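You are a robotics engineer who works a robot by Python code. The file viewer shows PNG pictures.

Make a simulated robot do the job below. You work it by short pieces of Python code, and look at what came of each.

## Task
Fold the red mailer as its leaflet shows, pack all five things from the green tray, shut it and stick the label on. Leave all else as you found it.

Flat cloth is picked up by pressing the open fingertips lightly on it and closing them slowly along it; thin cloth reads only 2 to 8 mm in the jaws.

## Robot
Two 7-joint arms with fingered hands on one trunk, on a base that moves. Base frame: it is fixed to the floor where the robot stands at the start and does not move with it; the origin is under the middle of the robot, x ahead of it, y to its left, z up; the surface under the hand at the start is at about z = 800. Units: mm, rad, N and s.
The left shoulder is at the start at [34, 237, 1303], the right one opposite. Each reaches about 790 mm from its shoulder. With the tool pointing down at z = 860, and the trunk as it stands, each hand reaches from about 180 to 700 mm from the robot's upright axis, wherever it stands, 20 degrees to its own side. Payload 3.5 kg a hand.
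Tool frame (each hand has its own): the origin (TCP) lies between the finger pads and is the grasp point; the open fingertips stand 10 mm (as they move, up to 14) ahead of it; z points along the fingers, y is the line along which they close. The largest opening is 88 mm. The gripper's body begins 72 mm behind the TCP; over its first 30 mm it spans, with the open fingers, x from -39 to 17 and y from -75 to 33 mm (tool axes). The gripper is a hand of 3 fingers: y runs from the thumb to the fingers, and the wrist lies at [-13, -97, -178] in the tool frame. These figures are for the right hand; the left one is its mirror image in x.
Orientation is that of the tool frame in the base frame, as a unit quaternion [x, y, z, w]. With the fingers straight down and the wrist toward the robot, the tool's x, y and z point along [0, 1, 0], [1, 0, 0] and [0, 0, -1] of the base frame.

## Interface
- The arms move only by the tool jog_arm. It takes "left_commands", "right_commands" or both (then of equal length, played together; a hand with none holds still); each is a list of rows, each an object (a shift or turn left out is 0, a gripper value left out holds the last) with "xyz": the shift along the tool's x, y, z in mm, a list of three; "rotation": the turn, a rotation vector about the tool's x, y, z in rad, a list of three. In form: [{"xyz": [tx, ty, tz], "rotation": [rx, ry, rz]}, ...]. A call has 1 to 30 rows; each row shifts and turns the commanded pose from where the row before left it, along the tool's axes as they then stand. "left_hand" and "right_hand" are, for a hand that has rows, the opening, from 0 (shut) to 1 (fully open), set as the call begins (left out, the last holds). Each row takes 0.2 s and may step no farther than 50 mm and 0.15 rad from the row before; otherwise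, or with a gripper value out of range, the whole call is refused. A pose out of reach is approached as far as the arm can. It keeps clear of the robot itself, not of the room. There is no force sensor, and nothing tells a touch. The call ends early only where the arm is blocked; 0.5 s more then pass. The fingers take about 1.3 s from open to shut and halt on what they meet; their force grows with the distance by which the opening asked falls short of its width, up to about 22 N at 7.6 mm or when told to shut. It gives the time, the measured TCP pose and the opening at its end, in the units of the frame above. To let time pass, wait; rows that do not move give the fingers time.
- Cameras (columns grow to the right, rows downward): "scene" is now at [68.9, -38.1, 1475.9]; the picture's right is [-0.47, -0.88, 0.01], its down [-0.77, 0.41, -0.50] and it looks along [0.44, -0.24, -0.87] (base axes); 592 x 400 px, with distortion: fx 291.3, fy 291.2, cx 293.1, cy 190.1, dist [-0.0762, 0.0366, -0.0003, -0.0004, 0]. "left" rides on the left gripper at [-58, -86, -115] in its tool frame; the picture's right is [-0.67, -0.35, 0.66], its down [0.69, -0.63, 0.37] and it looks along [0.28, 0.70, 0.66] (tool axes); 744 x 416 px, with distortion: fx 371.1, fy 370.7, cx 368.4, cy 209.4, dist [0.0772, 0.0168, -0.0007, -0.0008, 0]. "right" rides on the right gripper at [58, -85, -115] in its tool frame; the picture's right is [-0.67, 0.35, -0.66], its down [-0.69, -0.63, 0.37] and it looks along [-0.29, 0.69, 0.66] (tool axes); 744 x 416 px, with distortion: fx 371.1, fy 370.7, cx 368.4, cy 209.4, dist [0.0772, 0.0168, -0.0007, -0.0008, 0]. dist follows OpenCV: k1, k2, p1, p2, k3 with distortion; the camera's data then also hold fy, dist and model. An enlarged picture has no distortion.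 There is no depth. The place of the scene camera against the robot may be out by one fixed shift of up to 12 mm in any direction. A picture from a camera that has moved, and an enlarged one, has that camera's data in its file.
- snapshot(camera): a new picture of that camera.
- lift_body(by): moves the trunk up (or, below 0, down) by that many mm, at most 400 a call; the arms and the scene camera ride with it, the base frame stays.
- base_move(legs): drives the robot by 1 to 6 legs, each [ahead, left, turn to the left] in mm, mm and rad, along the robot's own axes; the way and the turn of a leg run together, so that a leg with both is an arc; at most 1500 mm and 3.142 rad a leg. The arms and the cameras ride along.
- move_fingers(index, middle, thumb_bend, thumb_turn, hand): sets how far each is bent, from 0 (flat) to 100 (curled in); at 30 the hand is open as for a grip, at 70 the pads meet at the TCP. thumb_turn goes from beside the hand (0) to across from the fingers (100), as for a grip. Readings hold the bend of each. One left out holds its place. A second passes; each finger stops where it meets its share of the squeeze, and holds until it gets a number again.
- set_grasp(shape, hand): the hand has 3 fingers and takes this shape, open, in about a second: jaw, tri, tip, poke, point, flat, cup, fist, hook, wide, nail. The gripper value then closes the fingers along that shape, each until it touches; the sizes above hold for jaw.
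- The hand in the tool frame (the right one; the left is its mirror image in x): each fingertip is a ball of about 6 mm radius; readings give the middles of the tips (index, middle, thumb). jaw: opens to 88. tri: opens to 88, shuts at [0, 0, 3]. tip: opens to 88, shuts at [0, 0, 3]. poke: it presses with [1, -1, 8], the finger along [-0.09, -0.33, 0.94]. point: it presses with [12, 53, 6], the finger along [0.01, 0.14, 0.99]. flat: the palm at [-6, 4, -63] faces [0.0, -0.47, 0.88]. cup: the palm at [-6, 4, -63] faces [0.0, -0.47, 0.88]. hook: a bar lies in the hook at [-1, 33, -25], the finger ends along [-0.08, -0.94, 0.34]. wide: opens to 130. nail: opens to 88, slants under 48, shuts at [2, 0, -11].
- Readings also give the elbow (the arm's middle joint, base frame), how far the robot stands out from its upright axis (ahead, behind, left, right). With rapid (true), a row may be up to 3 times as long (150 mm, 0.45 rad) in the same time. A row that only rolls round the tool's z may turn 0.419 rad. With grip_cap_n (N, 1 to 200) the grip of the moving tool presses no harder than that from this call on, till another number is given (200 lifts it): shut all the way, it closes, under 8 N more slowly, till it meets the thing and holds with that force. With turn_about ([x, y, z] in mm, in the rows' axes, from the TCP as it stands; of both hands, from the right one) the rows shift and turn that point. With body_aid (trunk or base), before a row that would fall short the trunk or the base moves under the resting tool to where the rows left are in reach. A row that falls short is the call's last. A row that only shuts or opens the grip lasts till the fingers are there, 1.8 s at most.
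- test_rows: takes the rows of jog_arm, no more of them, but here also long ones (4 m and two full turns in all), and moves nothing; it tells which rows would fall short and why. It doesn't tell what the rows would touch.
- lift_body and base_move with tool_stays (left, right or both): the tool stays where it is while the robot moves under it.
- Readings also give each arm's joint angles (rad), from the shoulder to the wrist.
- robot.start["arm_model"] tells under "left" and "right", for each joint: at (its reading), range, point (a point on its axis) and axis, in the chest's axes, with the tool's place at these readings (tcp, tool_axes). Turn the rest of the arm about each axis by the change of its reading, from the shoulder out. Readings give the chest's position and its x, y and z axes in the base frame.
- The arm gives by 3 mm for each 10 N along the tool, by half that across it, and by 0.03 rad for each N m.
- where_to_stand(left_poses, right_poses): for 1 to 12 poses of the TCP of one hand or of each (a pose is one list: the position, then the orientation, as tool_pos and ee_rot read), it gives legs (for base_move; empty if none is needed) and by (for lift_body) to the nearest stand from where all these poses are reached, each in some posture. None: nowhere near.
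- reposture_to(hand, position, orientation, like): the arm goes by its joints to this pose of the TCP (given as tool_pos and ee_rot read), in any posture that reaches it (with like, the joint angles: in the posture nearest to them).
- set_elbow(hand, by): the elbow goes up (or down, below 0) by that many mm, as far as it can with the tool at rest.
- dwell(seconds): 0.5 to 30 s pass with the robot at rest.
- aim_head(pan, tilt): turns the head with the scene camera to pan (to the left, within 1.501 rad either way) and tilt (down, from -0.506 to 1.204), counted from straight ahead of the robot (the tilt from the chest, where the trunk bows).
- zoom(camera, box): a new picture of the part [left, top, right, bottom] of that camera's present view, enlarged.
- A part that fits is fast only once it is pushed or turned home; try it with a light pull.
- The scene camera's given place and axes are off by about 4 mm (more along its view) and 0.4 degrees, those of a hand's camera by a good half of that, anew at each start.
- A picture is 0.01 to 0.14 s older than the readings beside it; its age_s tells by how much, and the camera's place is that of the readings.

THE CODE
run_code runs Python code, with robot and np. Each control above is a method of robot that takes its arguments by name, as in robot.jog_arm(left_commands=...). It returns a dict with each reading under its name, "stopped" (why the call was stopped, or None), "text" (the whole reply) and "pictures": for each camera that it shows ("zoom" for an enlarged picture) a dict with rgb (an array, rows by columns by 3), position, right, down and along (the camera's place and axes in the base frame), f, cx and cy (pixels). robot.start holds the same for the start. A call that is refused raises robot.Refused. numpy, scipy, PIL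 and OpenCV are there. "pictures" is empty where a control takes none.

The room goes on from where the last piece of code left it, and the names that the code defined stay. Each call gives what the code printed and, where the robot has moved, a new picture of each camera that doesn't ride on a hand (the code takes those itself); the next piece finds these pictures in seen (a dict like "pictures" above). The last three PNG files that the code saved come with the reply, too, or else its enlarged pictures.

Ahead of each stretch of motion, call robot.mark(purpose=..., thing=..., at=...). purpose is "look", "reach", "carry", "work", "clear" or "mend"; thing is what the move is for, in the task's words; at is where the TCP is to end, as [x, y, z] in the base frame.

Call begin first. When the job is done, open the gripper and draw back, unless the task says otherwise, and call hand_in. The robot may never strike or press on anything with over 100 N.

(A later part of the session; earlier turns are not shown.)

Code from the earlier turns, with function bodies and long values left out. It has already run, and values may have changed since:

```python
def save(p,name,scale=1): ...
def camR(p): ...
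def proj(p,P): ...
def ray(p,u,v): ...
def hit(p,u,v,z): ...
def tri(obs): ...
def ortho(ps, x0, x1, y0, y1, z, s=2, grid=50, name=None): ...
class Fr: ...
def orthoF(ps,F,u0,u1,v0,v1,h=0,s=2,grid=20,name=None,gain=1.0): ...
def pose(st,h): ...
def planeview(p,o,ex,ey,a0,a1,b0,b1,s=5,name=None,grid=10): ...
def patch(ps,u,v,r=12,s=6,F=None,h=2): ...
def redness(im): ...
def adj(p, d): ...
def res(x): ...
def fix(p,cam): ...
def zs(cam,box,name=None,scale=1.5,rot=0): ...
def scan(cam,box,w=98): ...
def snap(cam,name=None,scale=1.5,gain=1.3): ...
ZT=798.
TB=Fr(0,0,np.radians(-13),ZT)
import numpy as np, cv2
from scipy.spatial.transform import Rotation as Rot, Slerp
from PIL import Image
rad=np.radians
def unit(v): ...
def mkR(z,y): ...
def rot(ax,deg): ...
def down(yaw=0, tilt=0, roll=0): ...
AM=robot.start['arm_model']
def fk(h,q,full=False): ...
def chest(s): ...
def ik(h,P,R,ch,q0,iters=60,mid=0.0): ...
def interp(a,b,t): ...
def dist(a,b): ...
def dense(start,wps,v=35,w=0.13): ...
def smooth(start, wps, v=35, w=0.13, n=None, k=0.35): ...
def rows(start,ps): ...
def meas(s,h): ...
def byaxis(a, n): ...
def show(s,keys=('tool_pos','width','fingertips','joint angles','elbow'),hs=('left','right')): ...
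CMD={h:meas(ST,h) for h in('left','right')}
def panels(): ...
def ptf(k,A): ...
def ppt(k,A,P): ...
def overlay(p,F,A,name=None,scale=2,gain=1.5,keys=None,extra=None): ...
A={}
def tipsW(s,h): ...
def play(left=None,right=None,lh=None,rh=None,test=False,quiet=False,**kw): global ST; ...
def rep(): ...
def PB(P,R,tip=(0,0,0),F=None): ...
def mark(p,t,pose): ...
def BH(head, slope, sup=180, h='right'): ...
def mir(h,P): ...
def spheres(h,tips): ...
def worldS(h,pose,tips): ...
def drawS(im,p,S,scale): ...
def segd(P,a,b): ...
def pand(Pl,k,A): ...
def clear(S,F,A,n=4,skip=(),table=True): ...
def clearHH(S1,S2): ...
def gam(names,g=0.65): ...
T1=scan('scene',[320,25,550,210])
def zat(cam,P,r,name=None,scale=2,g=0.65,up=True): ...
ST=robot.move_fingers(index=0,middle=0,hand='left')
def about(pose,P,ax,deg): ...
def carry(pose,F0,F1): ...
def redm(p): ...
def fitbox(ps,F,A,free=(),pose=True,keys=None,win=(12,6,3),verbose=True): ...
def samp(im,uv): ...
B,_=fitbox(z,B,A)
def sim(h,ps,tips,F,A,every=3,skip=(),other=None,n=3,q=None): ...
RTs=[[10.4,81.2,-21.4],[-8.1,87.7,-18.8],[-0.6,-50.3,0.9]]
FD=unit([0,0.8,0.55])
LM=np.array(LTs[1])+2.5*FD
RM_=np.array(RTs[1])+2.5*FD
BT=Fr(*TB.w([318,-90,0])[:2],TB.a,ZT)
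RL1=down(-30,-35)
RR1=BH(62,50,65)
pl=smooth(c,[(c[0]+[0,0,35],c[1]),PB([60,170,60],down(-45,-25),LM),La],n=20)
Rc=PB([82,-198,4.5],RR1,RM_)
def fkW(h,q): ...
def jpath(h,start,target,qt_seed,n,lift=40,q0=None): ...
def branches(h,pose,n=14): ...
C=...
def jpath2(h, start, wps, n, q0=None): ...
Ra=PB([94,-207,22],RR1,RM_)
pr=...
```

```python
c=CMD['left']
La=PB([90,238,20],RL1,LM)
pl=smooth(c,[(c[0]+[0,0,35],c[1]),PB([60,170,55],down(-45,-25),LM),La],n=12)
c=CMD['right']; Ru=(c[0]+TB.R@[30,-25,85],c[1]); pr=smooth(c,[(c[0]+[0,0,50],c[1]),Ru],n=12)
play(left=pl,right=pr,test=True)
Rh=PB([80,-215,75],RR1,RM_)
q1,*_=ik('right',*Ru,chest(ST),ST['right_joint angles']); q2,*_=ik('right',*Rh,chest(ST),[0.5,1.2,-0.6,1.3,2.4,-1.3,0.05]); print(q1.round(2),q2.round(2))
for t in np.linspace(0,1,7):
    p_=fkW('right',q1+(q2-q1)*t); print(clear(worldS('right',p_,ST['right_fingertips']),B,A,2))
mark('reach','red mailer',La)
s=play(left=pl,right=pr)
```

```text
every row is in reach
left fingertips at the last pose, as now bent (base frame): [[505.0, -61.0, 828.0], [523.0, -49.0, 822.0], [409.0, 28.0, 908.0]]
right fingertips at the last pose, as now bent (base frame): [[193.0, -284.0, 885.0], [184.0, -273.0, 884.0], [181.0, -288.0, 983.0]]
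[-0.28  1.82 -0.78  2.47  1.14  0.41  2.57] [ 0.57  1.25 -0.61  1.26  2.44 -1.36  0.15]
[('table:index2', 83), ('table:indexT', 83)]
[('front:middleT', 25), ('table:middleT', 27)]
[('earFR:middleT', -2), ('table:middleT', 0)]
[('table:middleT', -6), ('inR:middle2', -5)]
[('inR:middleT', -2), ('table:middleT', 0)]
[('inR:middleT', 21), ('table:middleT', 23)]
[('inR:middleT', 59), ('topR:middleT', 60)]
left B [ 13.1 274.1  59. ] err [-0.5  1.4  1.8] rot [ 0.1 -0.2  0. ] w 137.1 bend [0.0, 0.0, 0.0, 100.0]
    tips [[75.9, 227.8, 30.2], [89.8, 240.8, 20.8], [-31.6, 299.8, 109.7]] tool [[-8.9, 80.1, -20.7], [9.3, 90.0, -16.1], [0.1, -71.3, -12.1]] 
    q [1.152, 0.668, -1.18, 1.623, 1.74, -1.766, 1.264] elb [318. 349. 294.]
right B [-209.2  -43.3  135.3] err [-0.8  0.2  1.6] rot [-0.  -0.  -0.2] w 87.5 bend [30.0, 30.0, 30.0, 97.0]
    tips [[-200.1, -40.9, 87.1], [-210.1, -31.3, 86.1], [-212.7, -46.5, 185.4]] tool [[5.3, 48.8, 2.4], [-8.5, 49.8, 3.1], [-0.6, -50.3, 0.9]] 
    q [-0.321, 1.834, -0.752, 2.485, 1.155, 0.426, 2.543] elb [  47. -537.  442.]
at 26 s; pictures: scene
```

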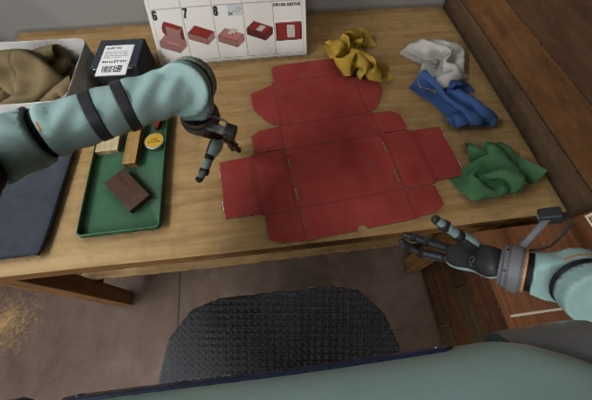

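```python
q1=np.array(ST['right_joint angles'])
for P,R in (([20,-200,170],RR1),([-40,-180,150],BH(70,45,90)),([-60,-160,140],BH(70,40,110)),([40,-200,190],RR1)):
    Rh=PB(P,R,RM_); q2,e,r,pts=ik('right',*Rh,chest(ST),[0.3,1.3,-0.4,1.6,2.4,-1.3,0.3]); 
    o=[]
    for t in np.linspace(0,1,7):
        p_=fkW('right',q1+(q2-q1)*t); o.append(clear(worldS('right',p_,ST['right_fingertips']),B,A,1)[0][1])
    print(P,q2.round(2),TB.l(pts[3]).round(0),TB.l(pts[5]).round(0),o,B.l(Rh[0]).round(0))
```

```text
[20, -200, 170] [ 0.25  1.53 -0.26  1.65  2.55 -1.35  0.32] [  97. -536.  375.] [ 381. -517.  340.] [87, 45, 29, 36, 61, 101, 154] [ -70. -206.  185.]
[-40, -180, 150] [-0.08  1.67 -0.15  1.8   2.78 -1.22  0.41] [  64. -539.  411.] [ 334. -515.  318.] [87, 44, 26, 28, 49, 89, 146] [-125. -175.  185.]
[-60, -160, 140] [-0.25  1.65 -0.02  1.89  2.83 -1.13  0.68] [  48. -540.  408.] [ 313. -500.  304.] [87, 48, 31, 31, 51, 90, 148] [-132. -144.  194.]
[40, -200, 190] [ 0.38  1.51 -0.31  1.6   2.56 -1.43  0.4 ] [ 115. -533.  373.] [ 401. -515.  360.] [87, 44, 31, 41, 70, 116, 174] [ -50. -206.  205.]
at 26 s; pictures: none, as the robot has not moved
```

```python
def quat(R): return [float(x) for x in Rot.from_matrix(R).as_quat()]
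def repost(h,pose,like):
    global ST
    s=robot.reposture_to(hand=h,position=[float(x) for x in pose[0]],orientation=quat(pose[1]),like=[float(x) for x in like]); ST=s
    CMD[h]=pose if not s['stopped'] else meas(s,h)
    if s['stopped']: print('STOPPED',s['text'])
    return s
Rh=PB([20,-200,170],RR1,RM_); mark('reach','red mailer',Ra)
s=repost('right',Rh,[0.25,1.53,-0.26,1.65,2.55,-1.35,0.32]); rep()
if not s['stopped']:
    ST=robot.move_fingers(index=0,middle=0,hand='right'); print(ST['right_fingertips'])
```

```text
left B [ 13.7 273.8  58.3] err [0.  1.1 1.1] rot [ 0.  -0.3  0. ] w 138.3 bend [0.0, 0.0, 0.0, 100.0]
    tips [[77.0, 225.5, 28.6], [90.4, 240.4, 20.2], [-31.1, 299.5, 108.9]] tool [[-10.3, 81.8, -20.7], [9.3, 90.0, -16.1], [0.1, -71.3, -12.1]] 
    q [1.145, 0.663, -1.18, 1.614, 1.73, -1.761, 1.255] elb [319. 350. 293.]
right B [ -70.2 -204.7  183.5] err [ 0.2  1.2 -1.3] rot [-0.1  0.2  0.3] w 87.7 bend [30.0, 30.0, 30.0, 97.0]
    tips [[-25.8, -187.1, 171.8], [-24.4, -197.7, 163.0], [-117.3, -217.1, 195.8]] tool [[5.3, 48.8, 2.4], [-8.5, 49.8, 3.1], [-0.6, -50.3, 0.9]] 
    q [0.237, 1.527, -0.25, 1.669, 2.536, -1.351, 0.335] elb [  95. -535.  377.]
[[7.5, 64.7, -5.2], [-10.2, 85.0, -13.2], [-0.6, -50.3, 0.9]]
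at 29 s; pictures: scene
```

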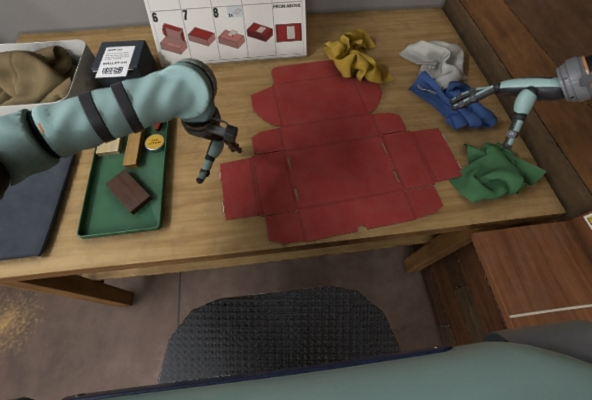

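```python
RM_=np.array([-9.3,90,-16.1])+2.5*FD; LM=np.array([9.3,90,-16.1])+2.5*FD
Ra=PB([92,-207,20],RR1,RM_); mark('reach','red mailer',Ra)
s=play(right=smooth(CMD['right'],[PB([85,-207,70],RR1,RM_),Ra]))
z=zs('scene',[200,50,490,250]); B,_=fitbox(z,B,A); overlay(z,B,A,'a.png',2,extra=np.r_[tipsW(ST,'left'),tipsW(ST,'right')])
```

```text
left B [ 13.7 273.8  58.5] err [0.  1.1 1.3] rot [ 0.  -0.3  0. ] w 138.5 bend [0.0, 0.0, 0.0, 100.0]
    tips [[78.1, 225.1, 29.8], [90.4, 240.4, 20.4], [-31.1, 299.5, 109.1]] tool [[-10.1, 82.2, -22.2], [9.3, 90.0, -16.1], [0.1, -71.3, -12.1]] 
    q [1.145, 0.663, -1.18, 1.618, 1.73, -1.761, 1.258] elb [317. 348. 296.]
right B [  -0.7 -214.8   38.3] err [-1.1 -0.9  0.1] rot [ 0.1  0.2 -0. ] w 117.8 bend [0.0, 0.0, 31.0, 99.0]
    tips [[80.9, -197.8, 38.3], [88.7, -209.3, 20.8], [-48.0, -227.0, 50.6]] tool [[10.1, 80.3, -20.0], [-9.7, 89.4, -15.5], [-0.6, -50.3, 0.9]] 
    q [0.525, 1.063, -0.475, 1.127, 2.283, -1.424, 0.127] elb [ 174. -484.  264.]
fit n 321 med 0.47 TB [ 447.9 -175.1] ang 5.13 {}
at 31 s; pictures: scene, a.png
```

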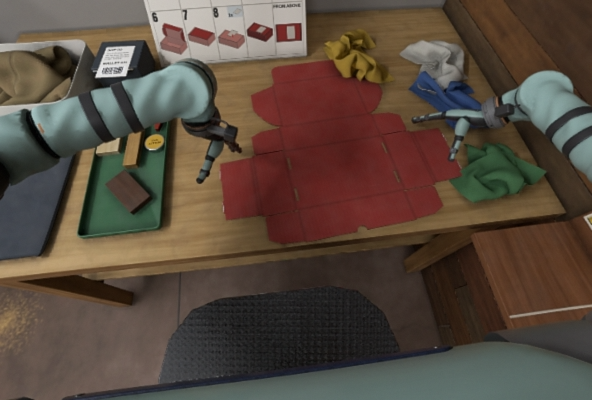

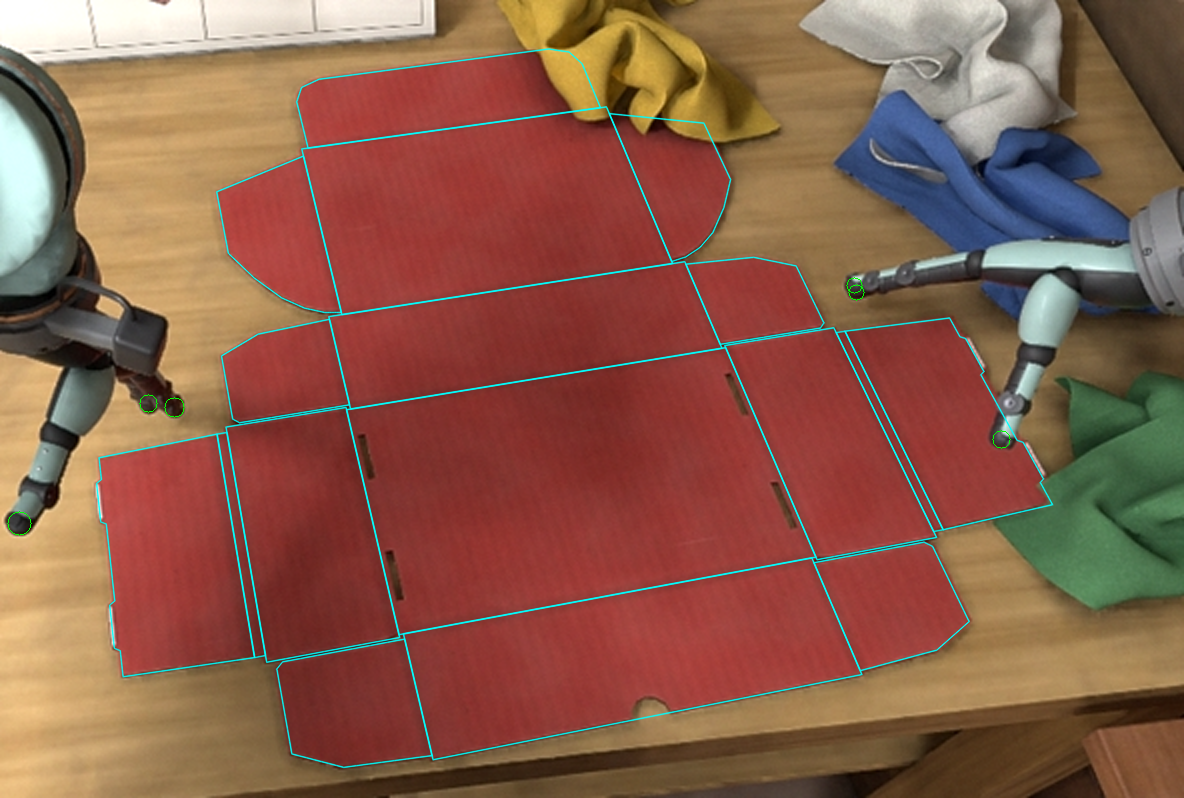

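```python
L0_=PB([88,236,3.6],RL1,LM); R0_=PB([91,-205,4.6],RR1,RM_)
Lc=PB([77,236,3.6],RL1,LM); Rc=PB([82.5,-197,4.6],RR1,RM_)
Le=carry(Lc,B,BT); Re=carry(Rc,B,BT)
pl=[interp(CMD['left'],L0_,t) for t in(.5,.85,1)]+[interp(L0_,Lc,.5),Lc]+[interp(Lc,Le,t) for t in(.05,.13,.22,.3)]
pr=[interp(CMD['right'],R0_,t) for t in(.5,.85,1)]+[interp(R0_,Rc,.5),Rc]+[interp(Rc,Re,t) for t in(.05,.13,.22,.3)]
mark('work','red mailer',Le)
s=play(left=pl,right=pr)
Bg=Fr(*(B.o*0.7+BT.o*0.3)[:2],B.a*0.7+BT.a*0.3,ZT)
z=zs('scene',[180,50,490,270]); Bn,_=fitbox(z,Bg,A); print(TB.l(Bg.o)); overlay(z,Bn,A,'a.png',2,extra=np.r_[tipsW(ST,'left'),tipsW(ST,'right')])
```

```text
left B [-26.8 299.   46.1] err [2.7 0.5 1.7] rot [ 0.2 -0.5 -0.1] w 138.5 bend [0.0, 0.0, 0.0, 100.0]
    tips [[36.3, 248.5, 17.5], [49.0, 263.4, 8.8], [-71.0, 325.9, 96.6]] tool [[-10.1, 82.2, -22.2], [9.2, 89.7, -16.6], [0.1, -71.3, -12.1]] 
    q [1.054, 0.761, -1.189, 1.824, 1.67, -1.758, 1.321] elb [296. 383. 284.]
right B [ -52.2 -172.7   23. ] err [-1.1  1.8  0.2] rot [-0.2 -0.2 -0. ] w 119.6 bend [0.0, 0.0, 31.0, 99.0]
    tips [[32.5, -157.9, 24.6], [44.9, -172.3, 12.3], [-99.8, -183.6, 35.0]] tool [[10.7, 82.5, -21.7], [-8.5, 94.3, -24.2], [-0.6, -50.3, 0.9]] 
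    q [0.286, 1.141, -0.435, 1.48, 2.161, -1.187, 0.206] elb [ 116. -505.  262.]
fit n 304 med 0.36 TB [ 415.3 -156.8] ang 4.09 {}
[ 408.941 -149.564    0.   ]
at 33 s; pictures: scene, a.png
```

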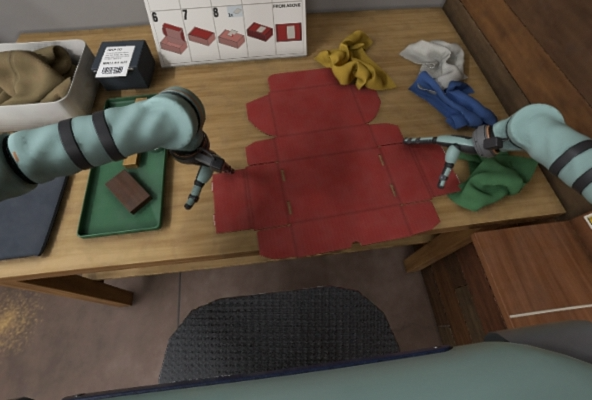

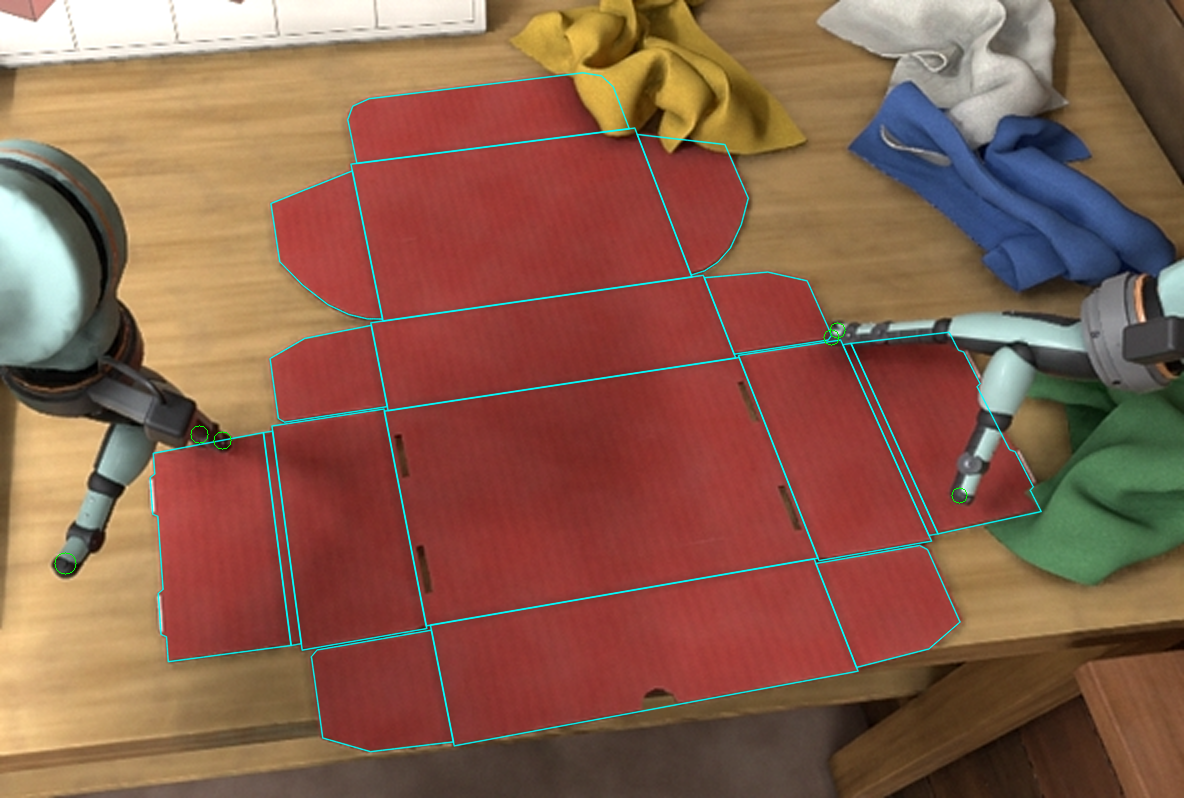

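```python
Bprev=B; B=Bn
T2=scan('scene',[300,15,560,220])
o1=orthoF(T2,TB,300,980,-680,-120,h=5,s=1.3,grid=50,gain=1.5); o0=orthoF(T1,TB,300,980,-680,-120,h=5,s=1.3,grid=50,gain=1.5)
Image.fromarray(np.hstack([o0,o1])).save('a.png')
zs('scene',[305,25,405,95],'b.png',2); zs('scene',[430,140,545,218],'c.png',2); gam('bc')
```

```text
at 34 s; pictures: a.png, b.png, c.png
```

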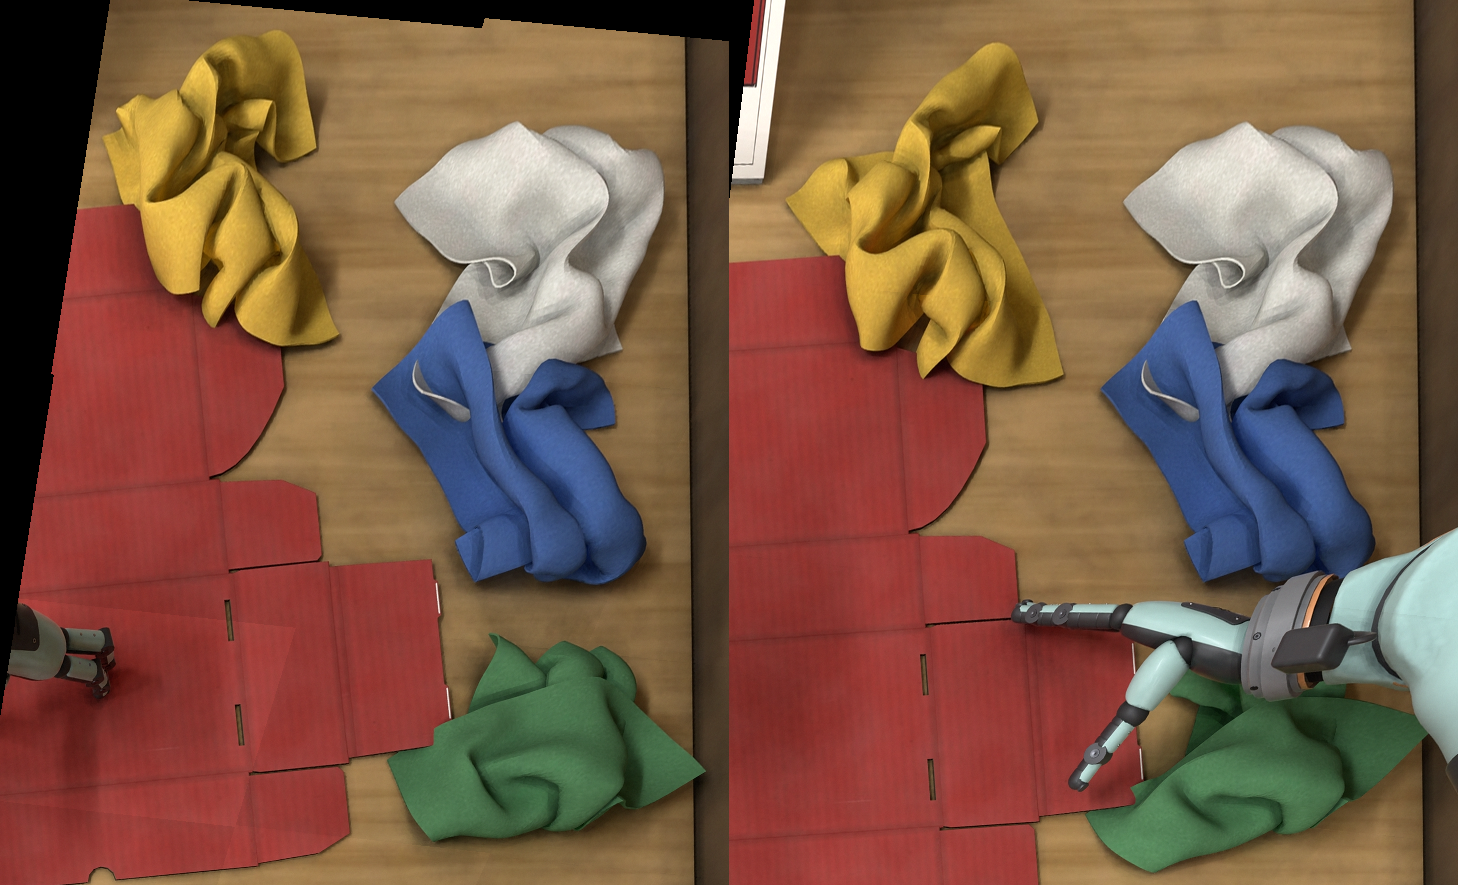

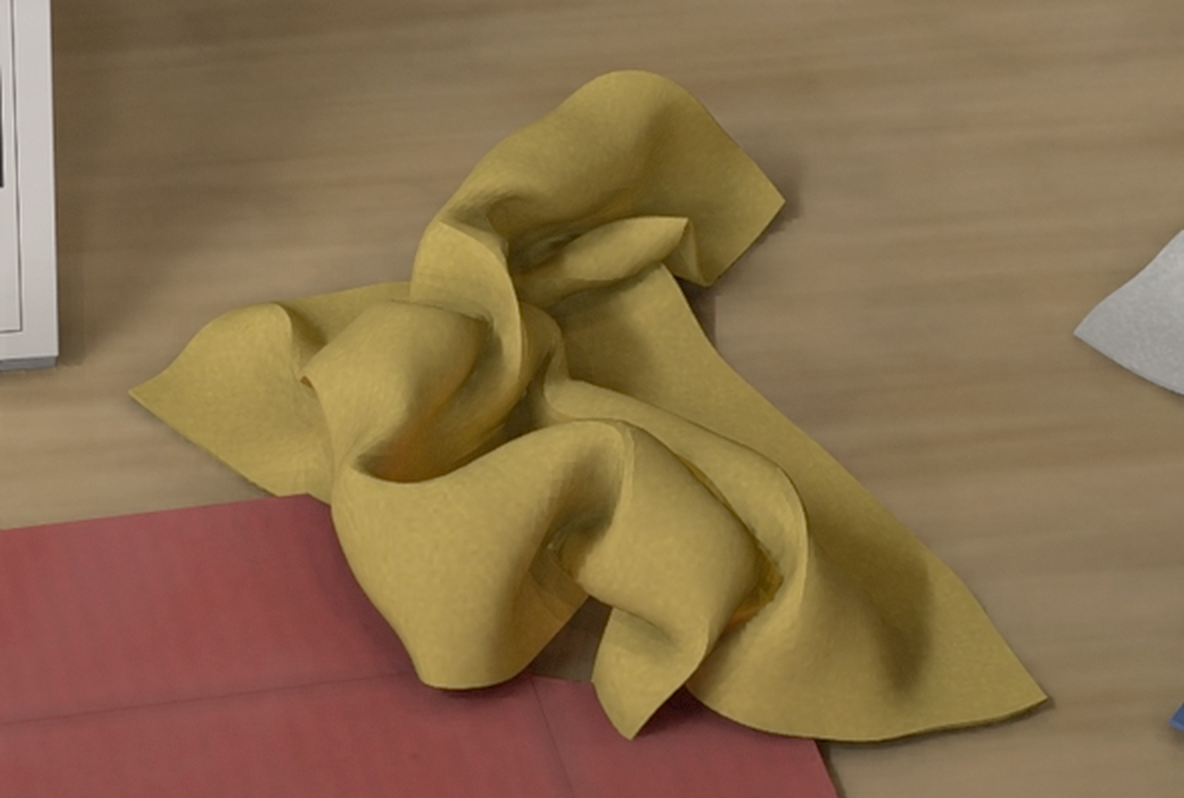

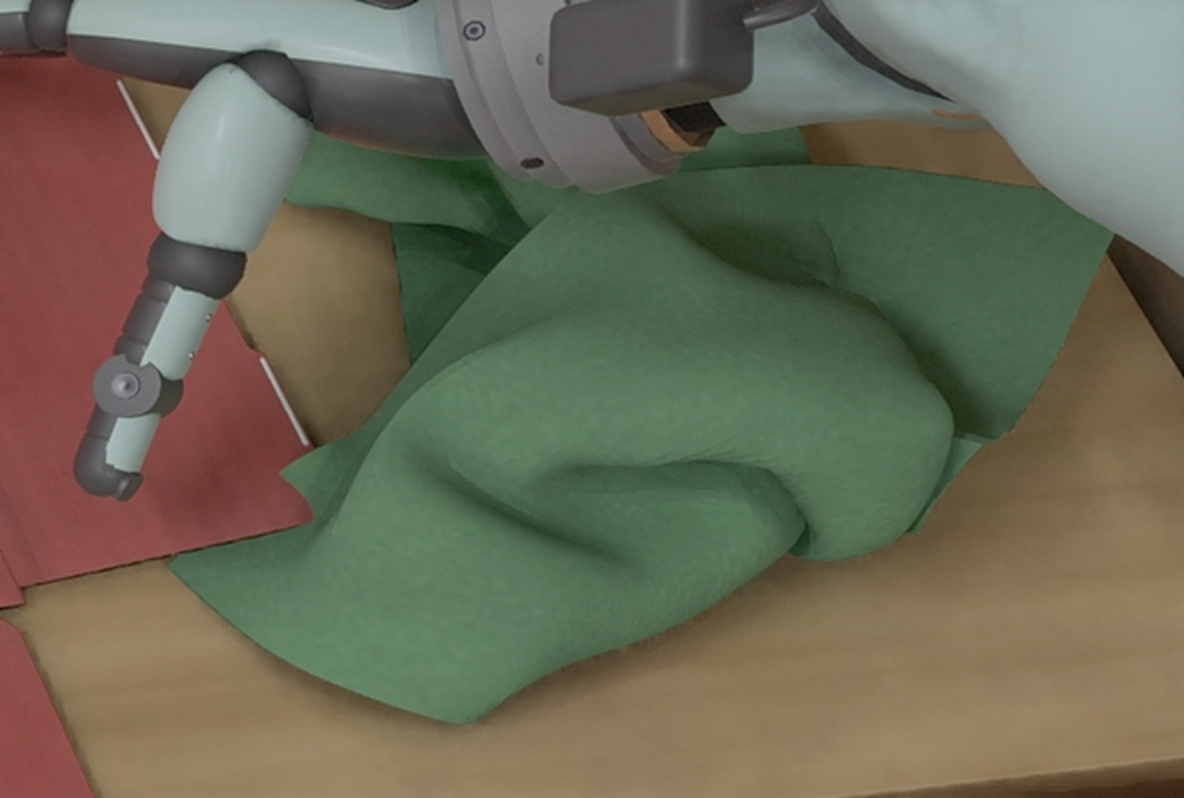

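```python
pr_=snap('right','a.png'); pl_=snap('left','b.png')
Y1=PB([752,-252,22],down(-5,18),F=TB); Y2=PB([797,-290,35],down(-5,18),F=TB)
def p7(p): return [float(x) for x in p[0]]+quat(p[1])
print(robot.where_to_stand(right_poses=[p7(Y1),p7(Y2)],left_poses=[p7(CMD['left'])])['text'])
o=orthoF(T2,TB,640,960,-420,-130,h=25,s=3,grid=20,gain=1.5,name='c.png')
```

```text
legs: [[75.0, 0.0, 0.0]]
by: -200.0
at 34 s; pictures: scene, a.png, b.png, c.png
```

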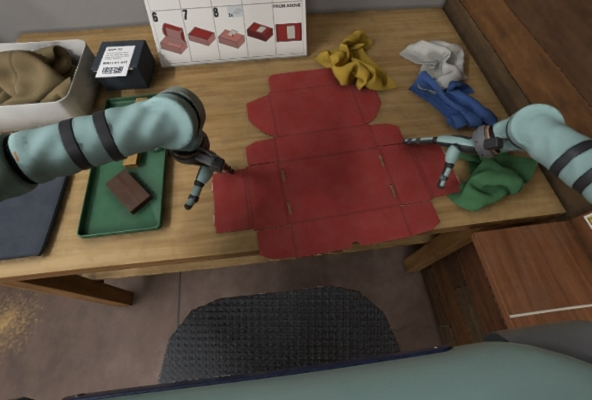

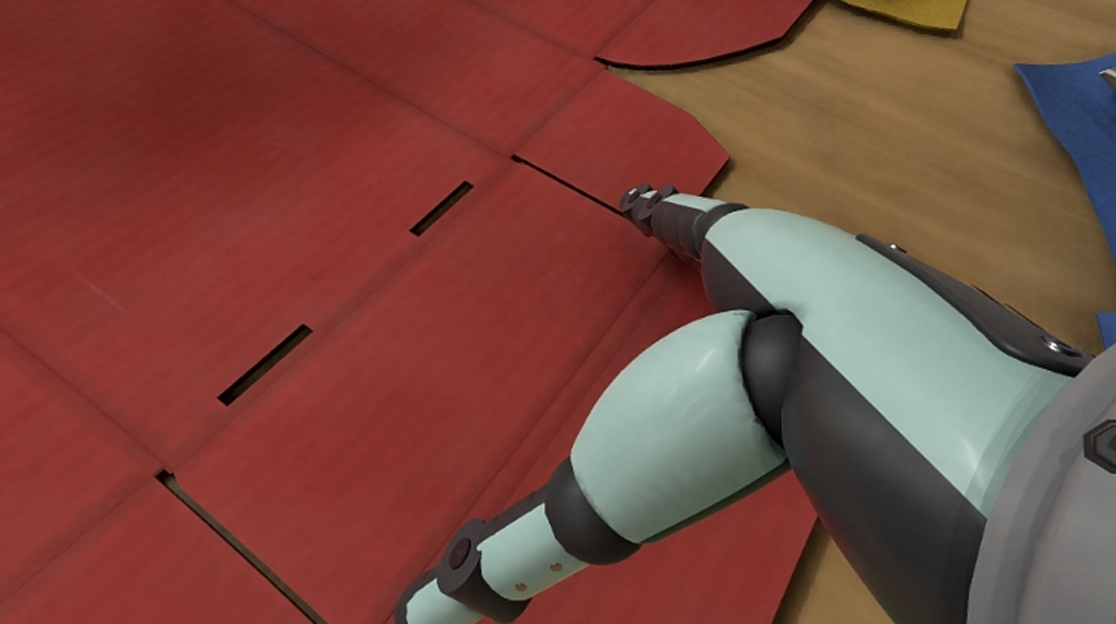

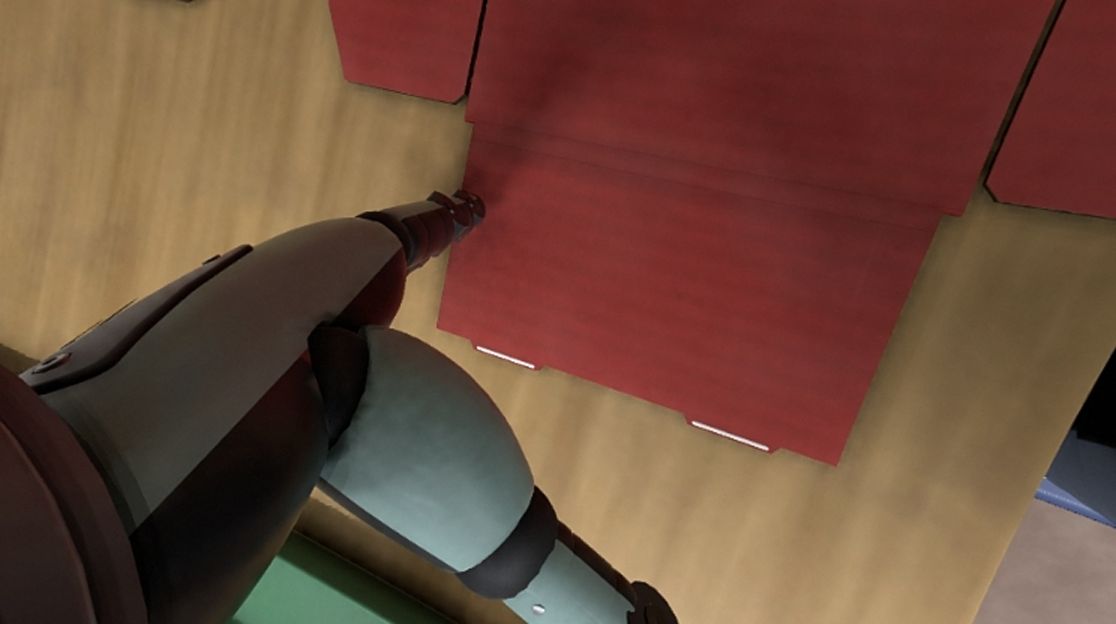

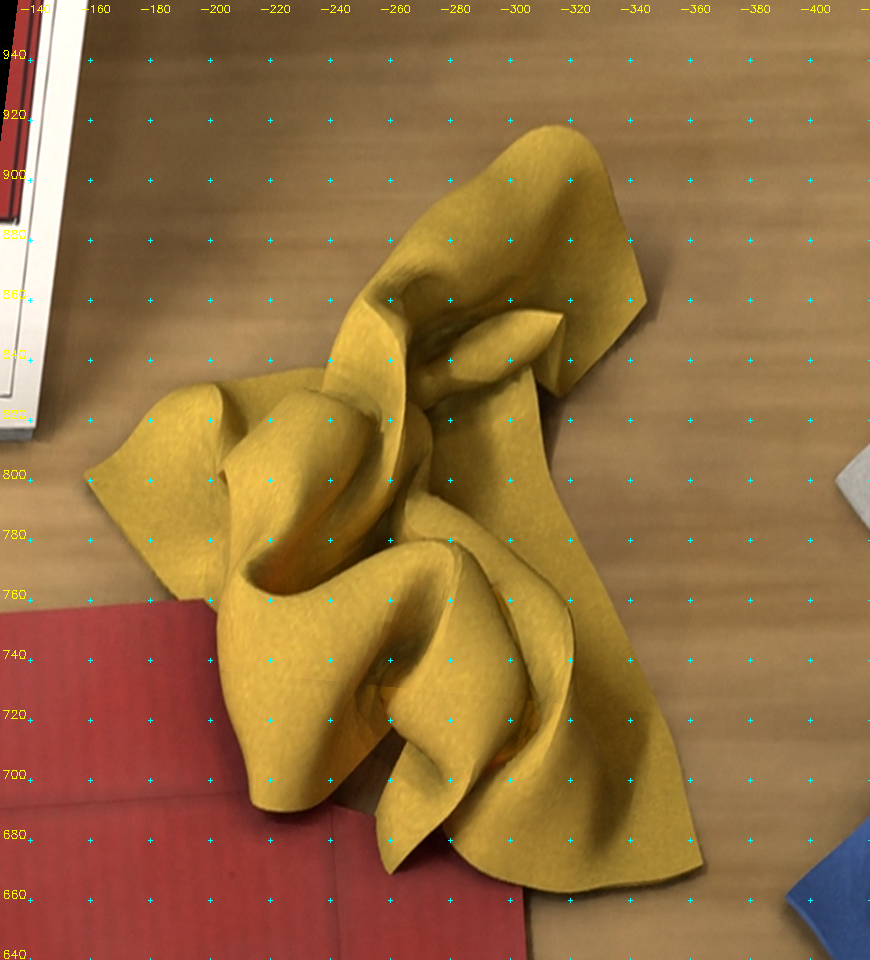

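```python
G1=PB([347,-455,62],down(12,0),F=TB)
c=CMD['right']; pr=smooth(c,[(c[0]+[0,0,45],interp(c,G1,0.15)[1]),G1],v=30)
play(right=pr,test=True); sim('right',pr,robot.start['right_fingertips'],B,A,every=3)
mark('mend','green cloth caught on the red mailer',G1)
s=play(right=pr,rh=0.8)
p=snap('right','a.png')
z=zs('scene',[425,130,555,218]); overlay(z,B,A,'b.png',2,extra=tipsW(ST,'right'))
```

```text
every row is in reach
right fingertips at the last pose, as now bent (base frame): [[318.0, -513.0, 882.0], [328.0, -533.0, 882.0], [186.0, -520.0, 859.0]]
0 [ 0.28  1.19 -0.42  1.53  2.15 -1.17  0.24] e0 elb [ 114. -508.  275.] wr [ 390. -478.  198.] [('outR:middleT', 10), ('topR:middleT', 12), ('table:middleT', 12)] 
3 [-0.03  1.43 -0.25  1.84  1.82 -0.84  0.25] e0 elb [  57. -535.  338.] wr [ 322. -479.  243.] [('inR:middleT', 43), ('table:middleT', 45), ('inR:indexT', 47)] 
6 [-0.46  1.52  0.    1.98  1.32 -0.52  0.35] e0 elb [   8. -539.  378.] wr [ 255. -488.  240.] [('inR:indexT', 49), ('table:middleT', 50), ('inR:middleT', 50)] 
left B [ -0.9 277.9  45.7] err [2.9 0.6 1.3] rot [ 0.2 -0.3 -0.2] w 138.5 bend [0.0, 0.0, 0.0, 100.0]
    tips [[63.0, 228.4, 16.9], [75.5, 243.1, 8.0], [-45.3, 304.1, 96.4]] tool [[-10.1, 82.2, -22.2], [8.8, 90.0, -16.7], [0.1, -71.3, -12.1]] 
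    q [1.056, 0.759, -1.189, 1.819, 1.676, -1.759, 1.316] elb [297. 382. 284.]
right B [ -88.3 -292.5   61.7] err [ 1.1  0.1 -0.3] rot [ 0.3 -0.2  0.3] w 74.3 bend [37.0, 38.0, 38.0, 98.0]
    tips [[-50.3, -283.4, 56.4], [-46.4, -296.1, 58.3], [-130.4, -298.7, 58.7]] tool [[3.6, 38.9, 5.5], [-9.5, 40.9, 3.5], [-0.1, -42.6, 2.8]] 
    q [-0.466, 1.541, -0.009, 1.993, 1.302, -0.496, 0.377] elb [  12. -541.  384.]
at 36 s; pictures: scene, a.png, b.png
```

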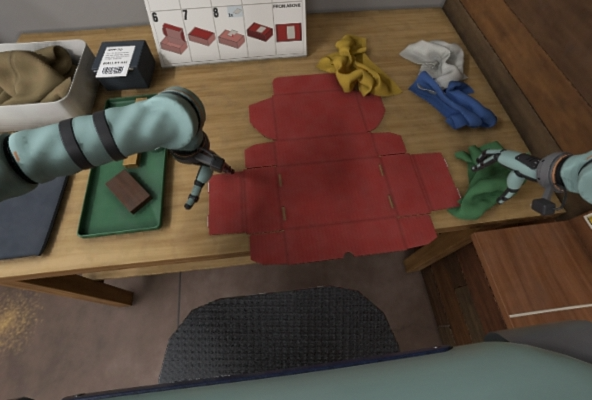

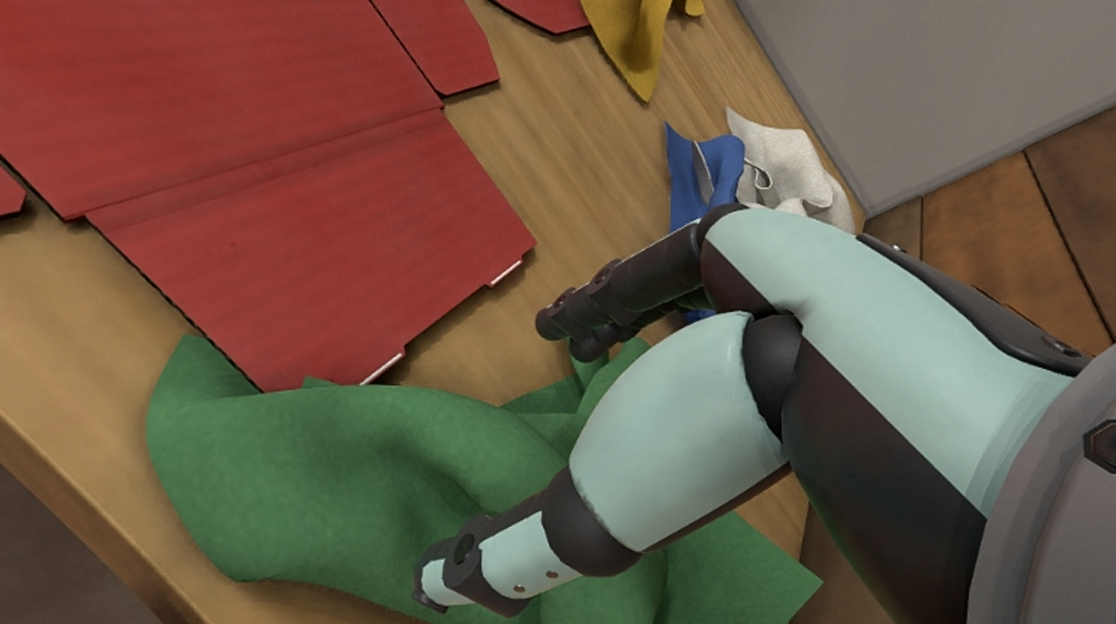

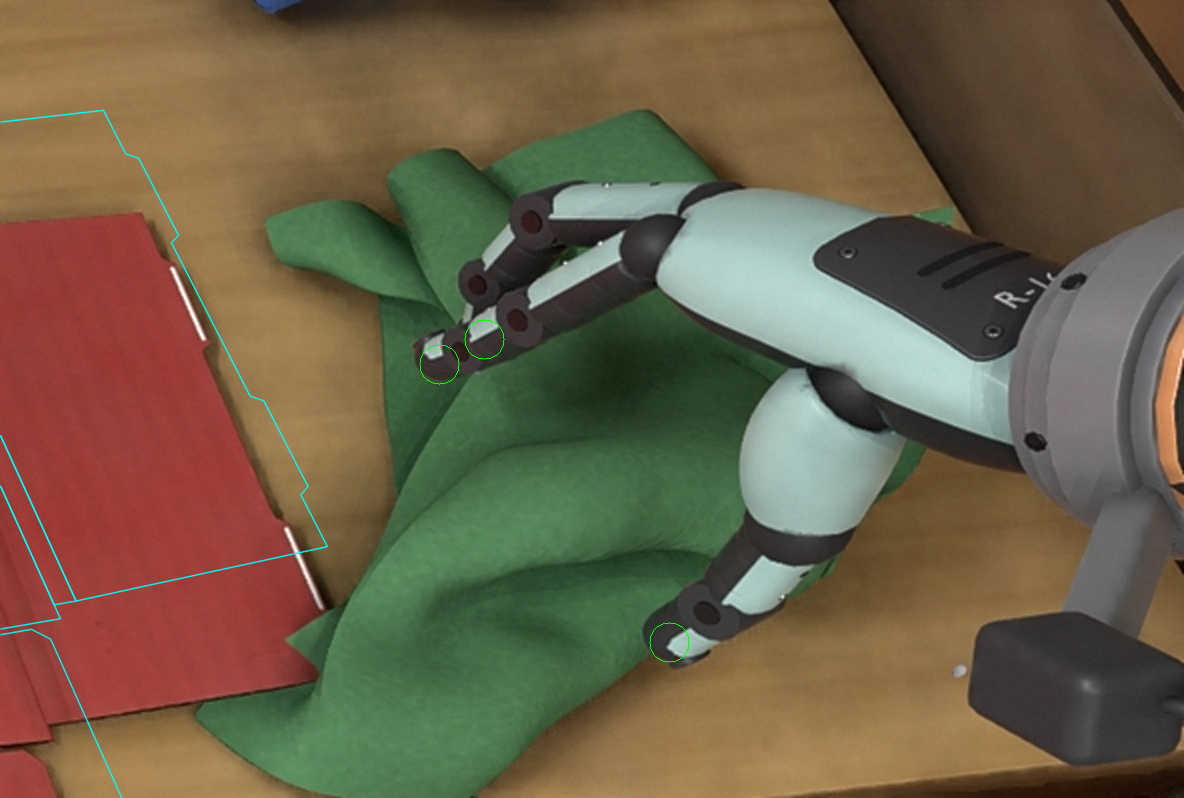

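```python
Bg=Fr(*TB.w([397,-150,0])[:2],TB.a+rad(0.5),ZT)
z=zs('scene',[190,60,490,275]); B,_=fitbox(z,Bg,A,win=(20,10,4,3)); overlay(z,B,A,'a.png',2,extra=np.r_[tipsW(ST,'left'),tipsW(ST,'right')])
T3=scan('scene',[300,15,560,235])
o1=orthoF(T3,TB,260,980,-680,-120,h=5,s=1.3,grid=50,gain=1.5,name='c.png'); o0=orthoF(T1,TB,260,980,-680,-120,h=5,s=1.3,grid=50,gain=1.5)
Image.fromarray(np.hstack([o0,np.asarray(Image.open('c.png'))])).save('b.png')
TRr=scan('right',[60,200,560,416],w=250)
o=orthoF(TRr,TB,260,440,-560,-360,h=5,s=4,grid=20,gain=1.5,name='c.png')
```

```text
fit n 331 med 0.52 TB [ 395.7 -147.2] ang 0.5 {}
at 36 s; pictures: a.png, b.png, c.png
```

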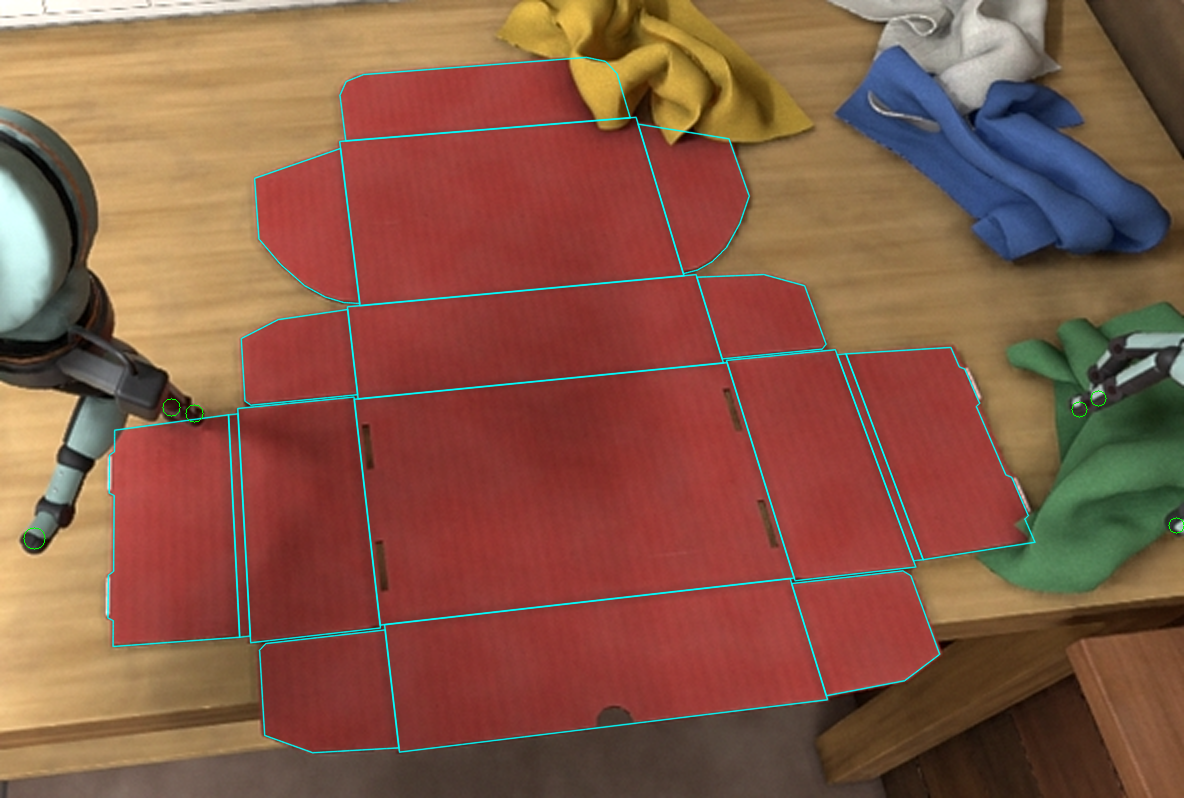

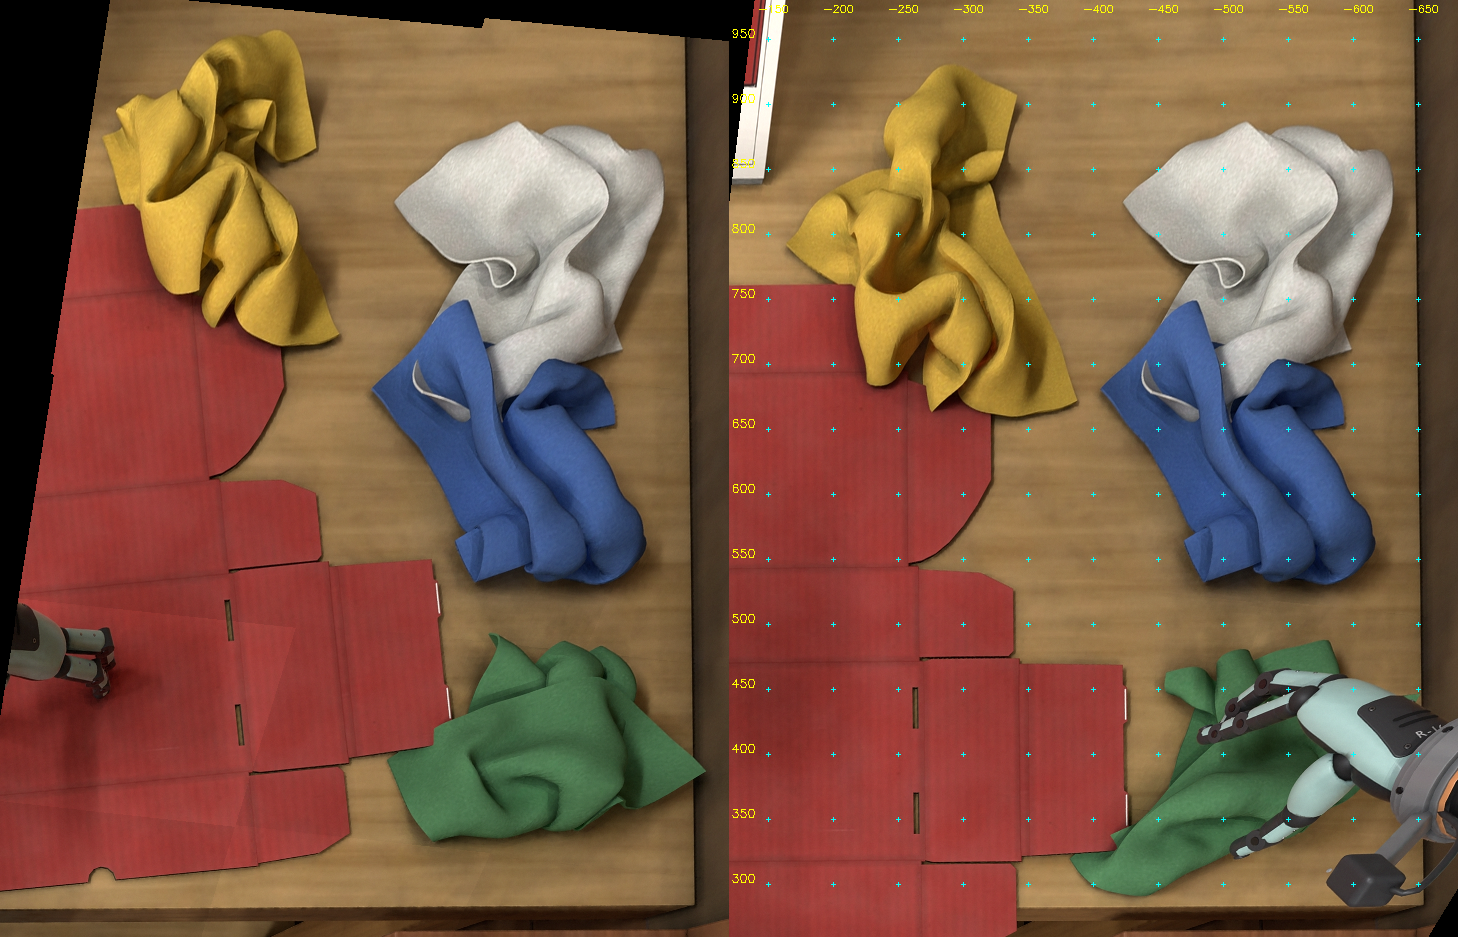

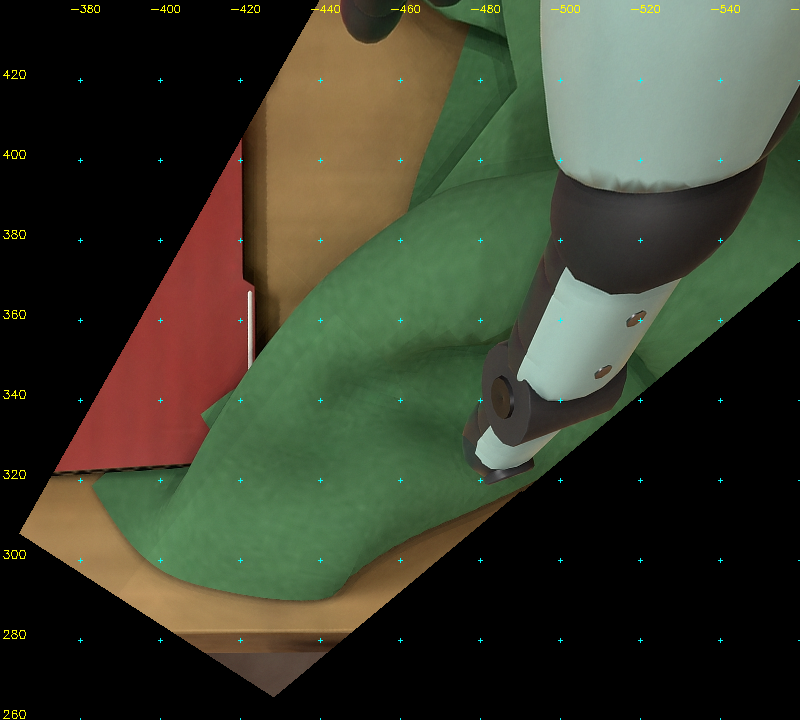

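```python
RG=down(32,0)
G2=PB([340,-452,17],RG,F=TB); mark('mend','green cloth caught on the red mailer',G2)
s=play(right=smooth(CMD['right'],[PB([340,-452,50],RG,F=TB),G2],v=18),rh=0.66,quiet=True)
s=play(right=[G2]*3,rh=0.0,grip_cap_n=8)
p=snap('right','a.png')
```

```text
left B [  1.1 267.5  45.6] err [2.7 0.8 1.2] rot [ 0.2 -0.3 -0.2] w 138.5 bend [0.0, 0.0, 0.0, 100.0]
    tips [[67.9, 222.2, 16.8], [79.4, 237.6, 7.9], [-45.0, 290.9, 96.3]] tool [[-10.1, 82.2, -22.2], [8.8, 90.0, -16.7], [0.1, -71.3, -12.1]] 
    q [1.054, 0.761, -1.189, 1.819, 1.674, -1.759, 1.318] elb [297. 382. 284.]
right B [ -57.6 -305.3   17.7] err [ 0.7 -1.   0.7] rot [-0.   0.3 -0. ] w 14.8 bend [65.0, 64.0, 61.0, 100.0]
    tips [[-51.1, -295.4, 14.5], [-43.8, -306.8, 14.7], [-72.1, -314.4, 14.6]] tool [[5.0, 10.7, 3.2], [-8.6, 11.0, 2.9], [-0.3, -17.1, 3.2]] 
    q [-0.288, 1.422, -0.185, 1.817, 1.873, -0.574, -0.52] elb [  17. -537.  341.]
at 39 s; pictures: scene, a.png
```

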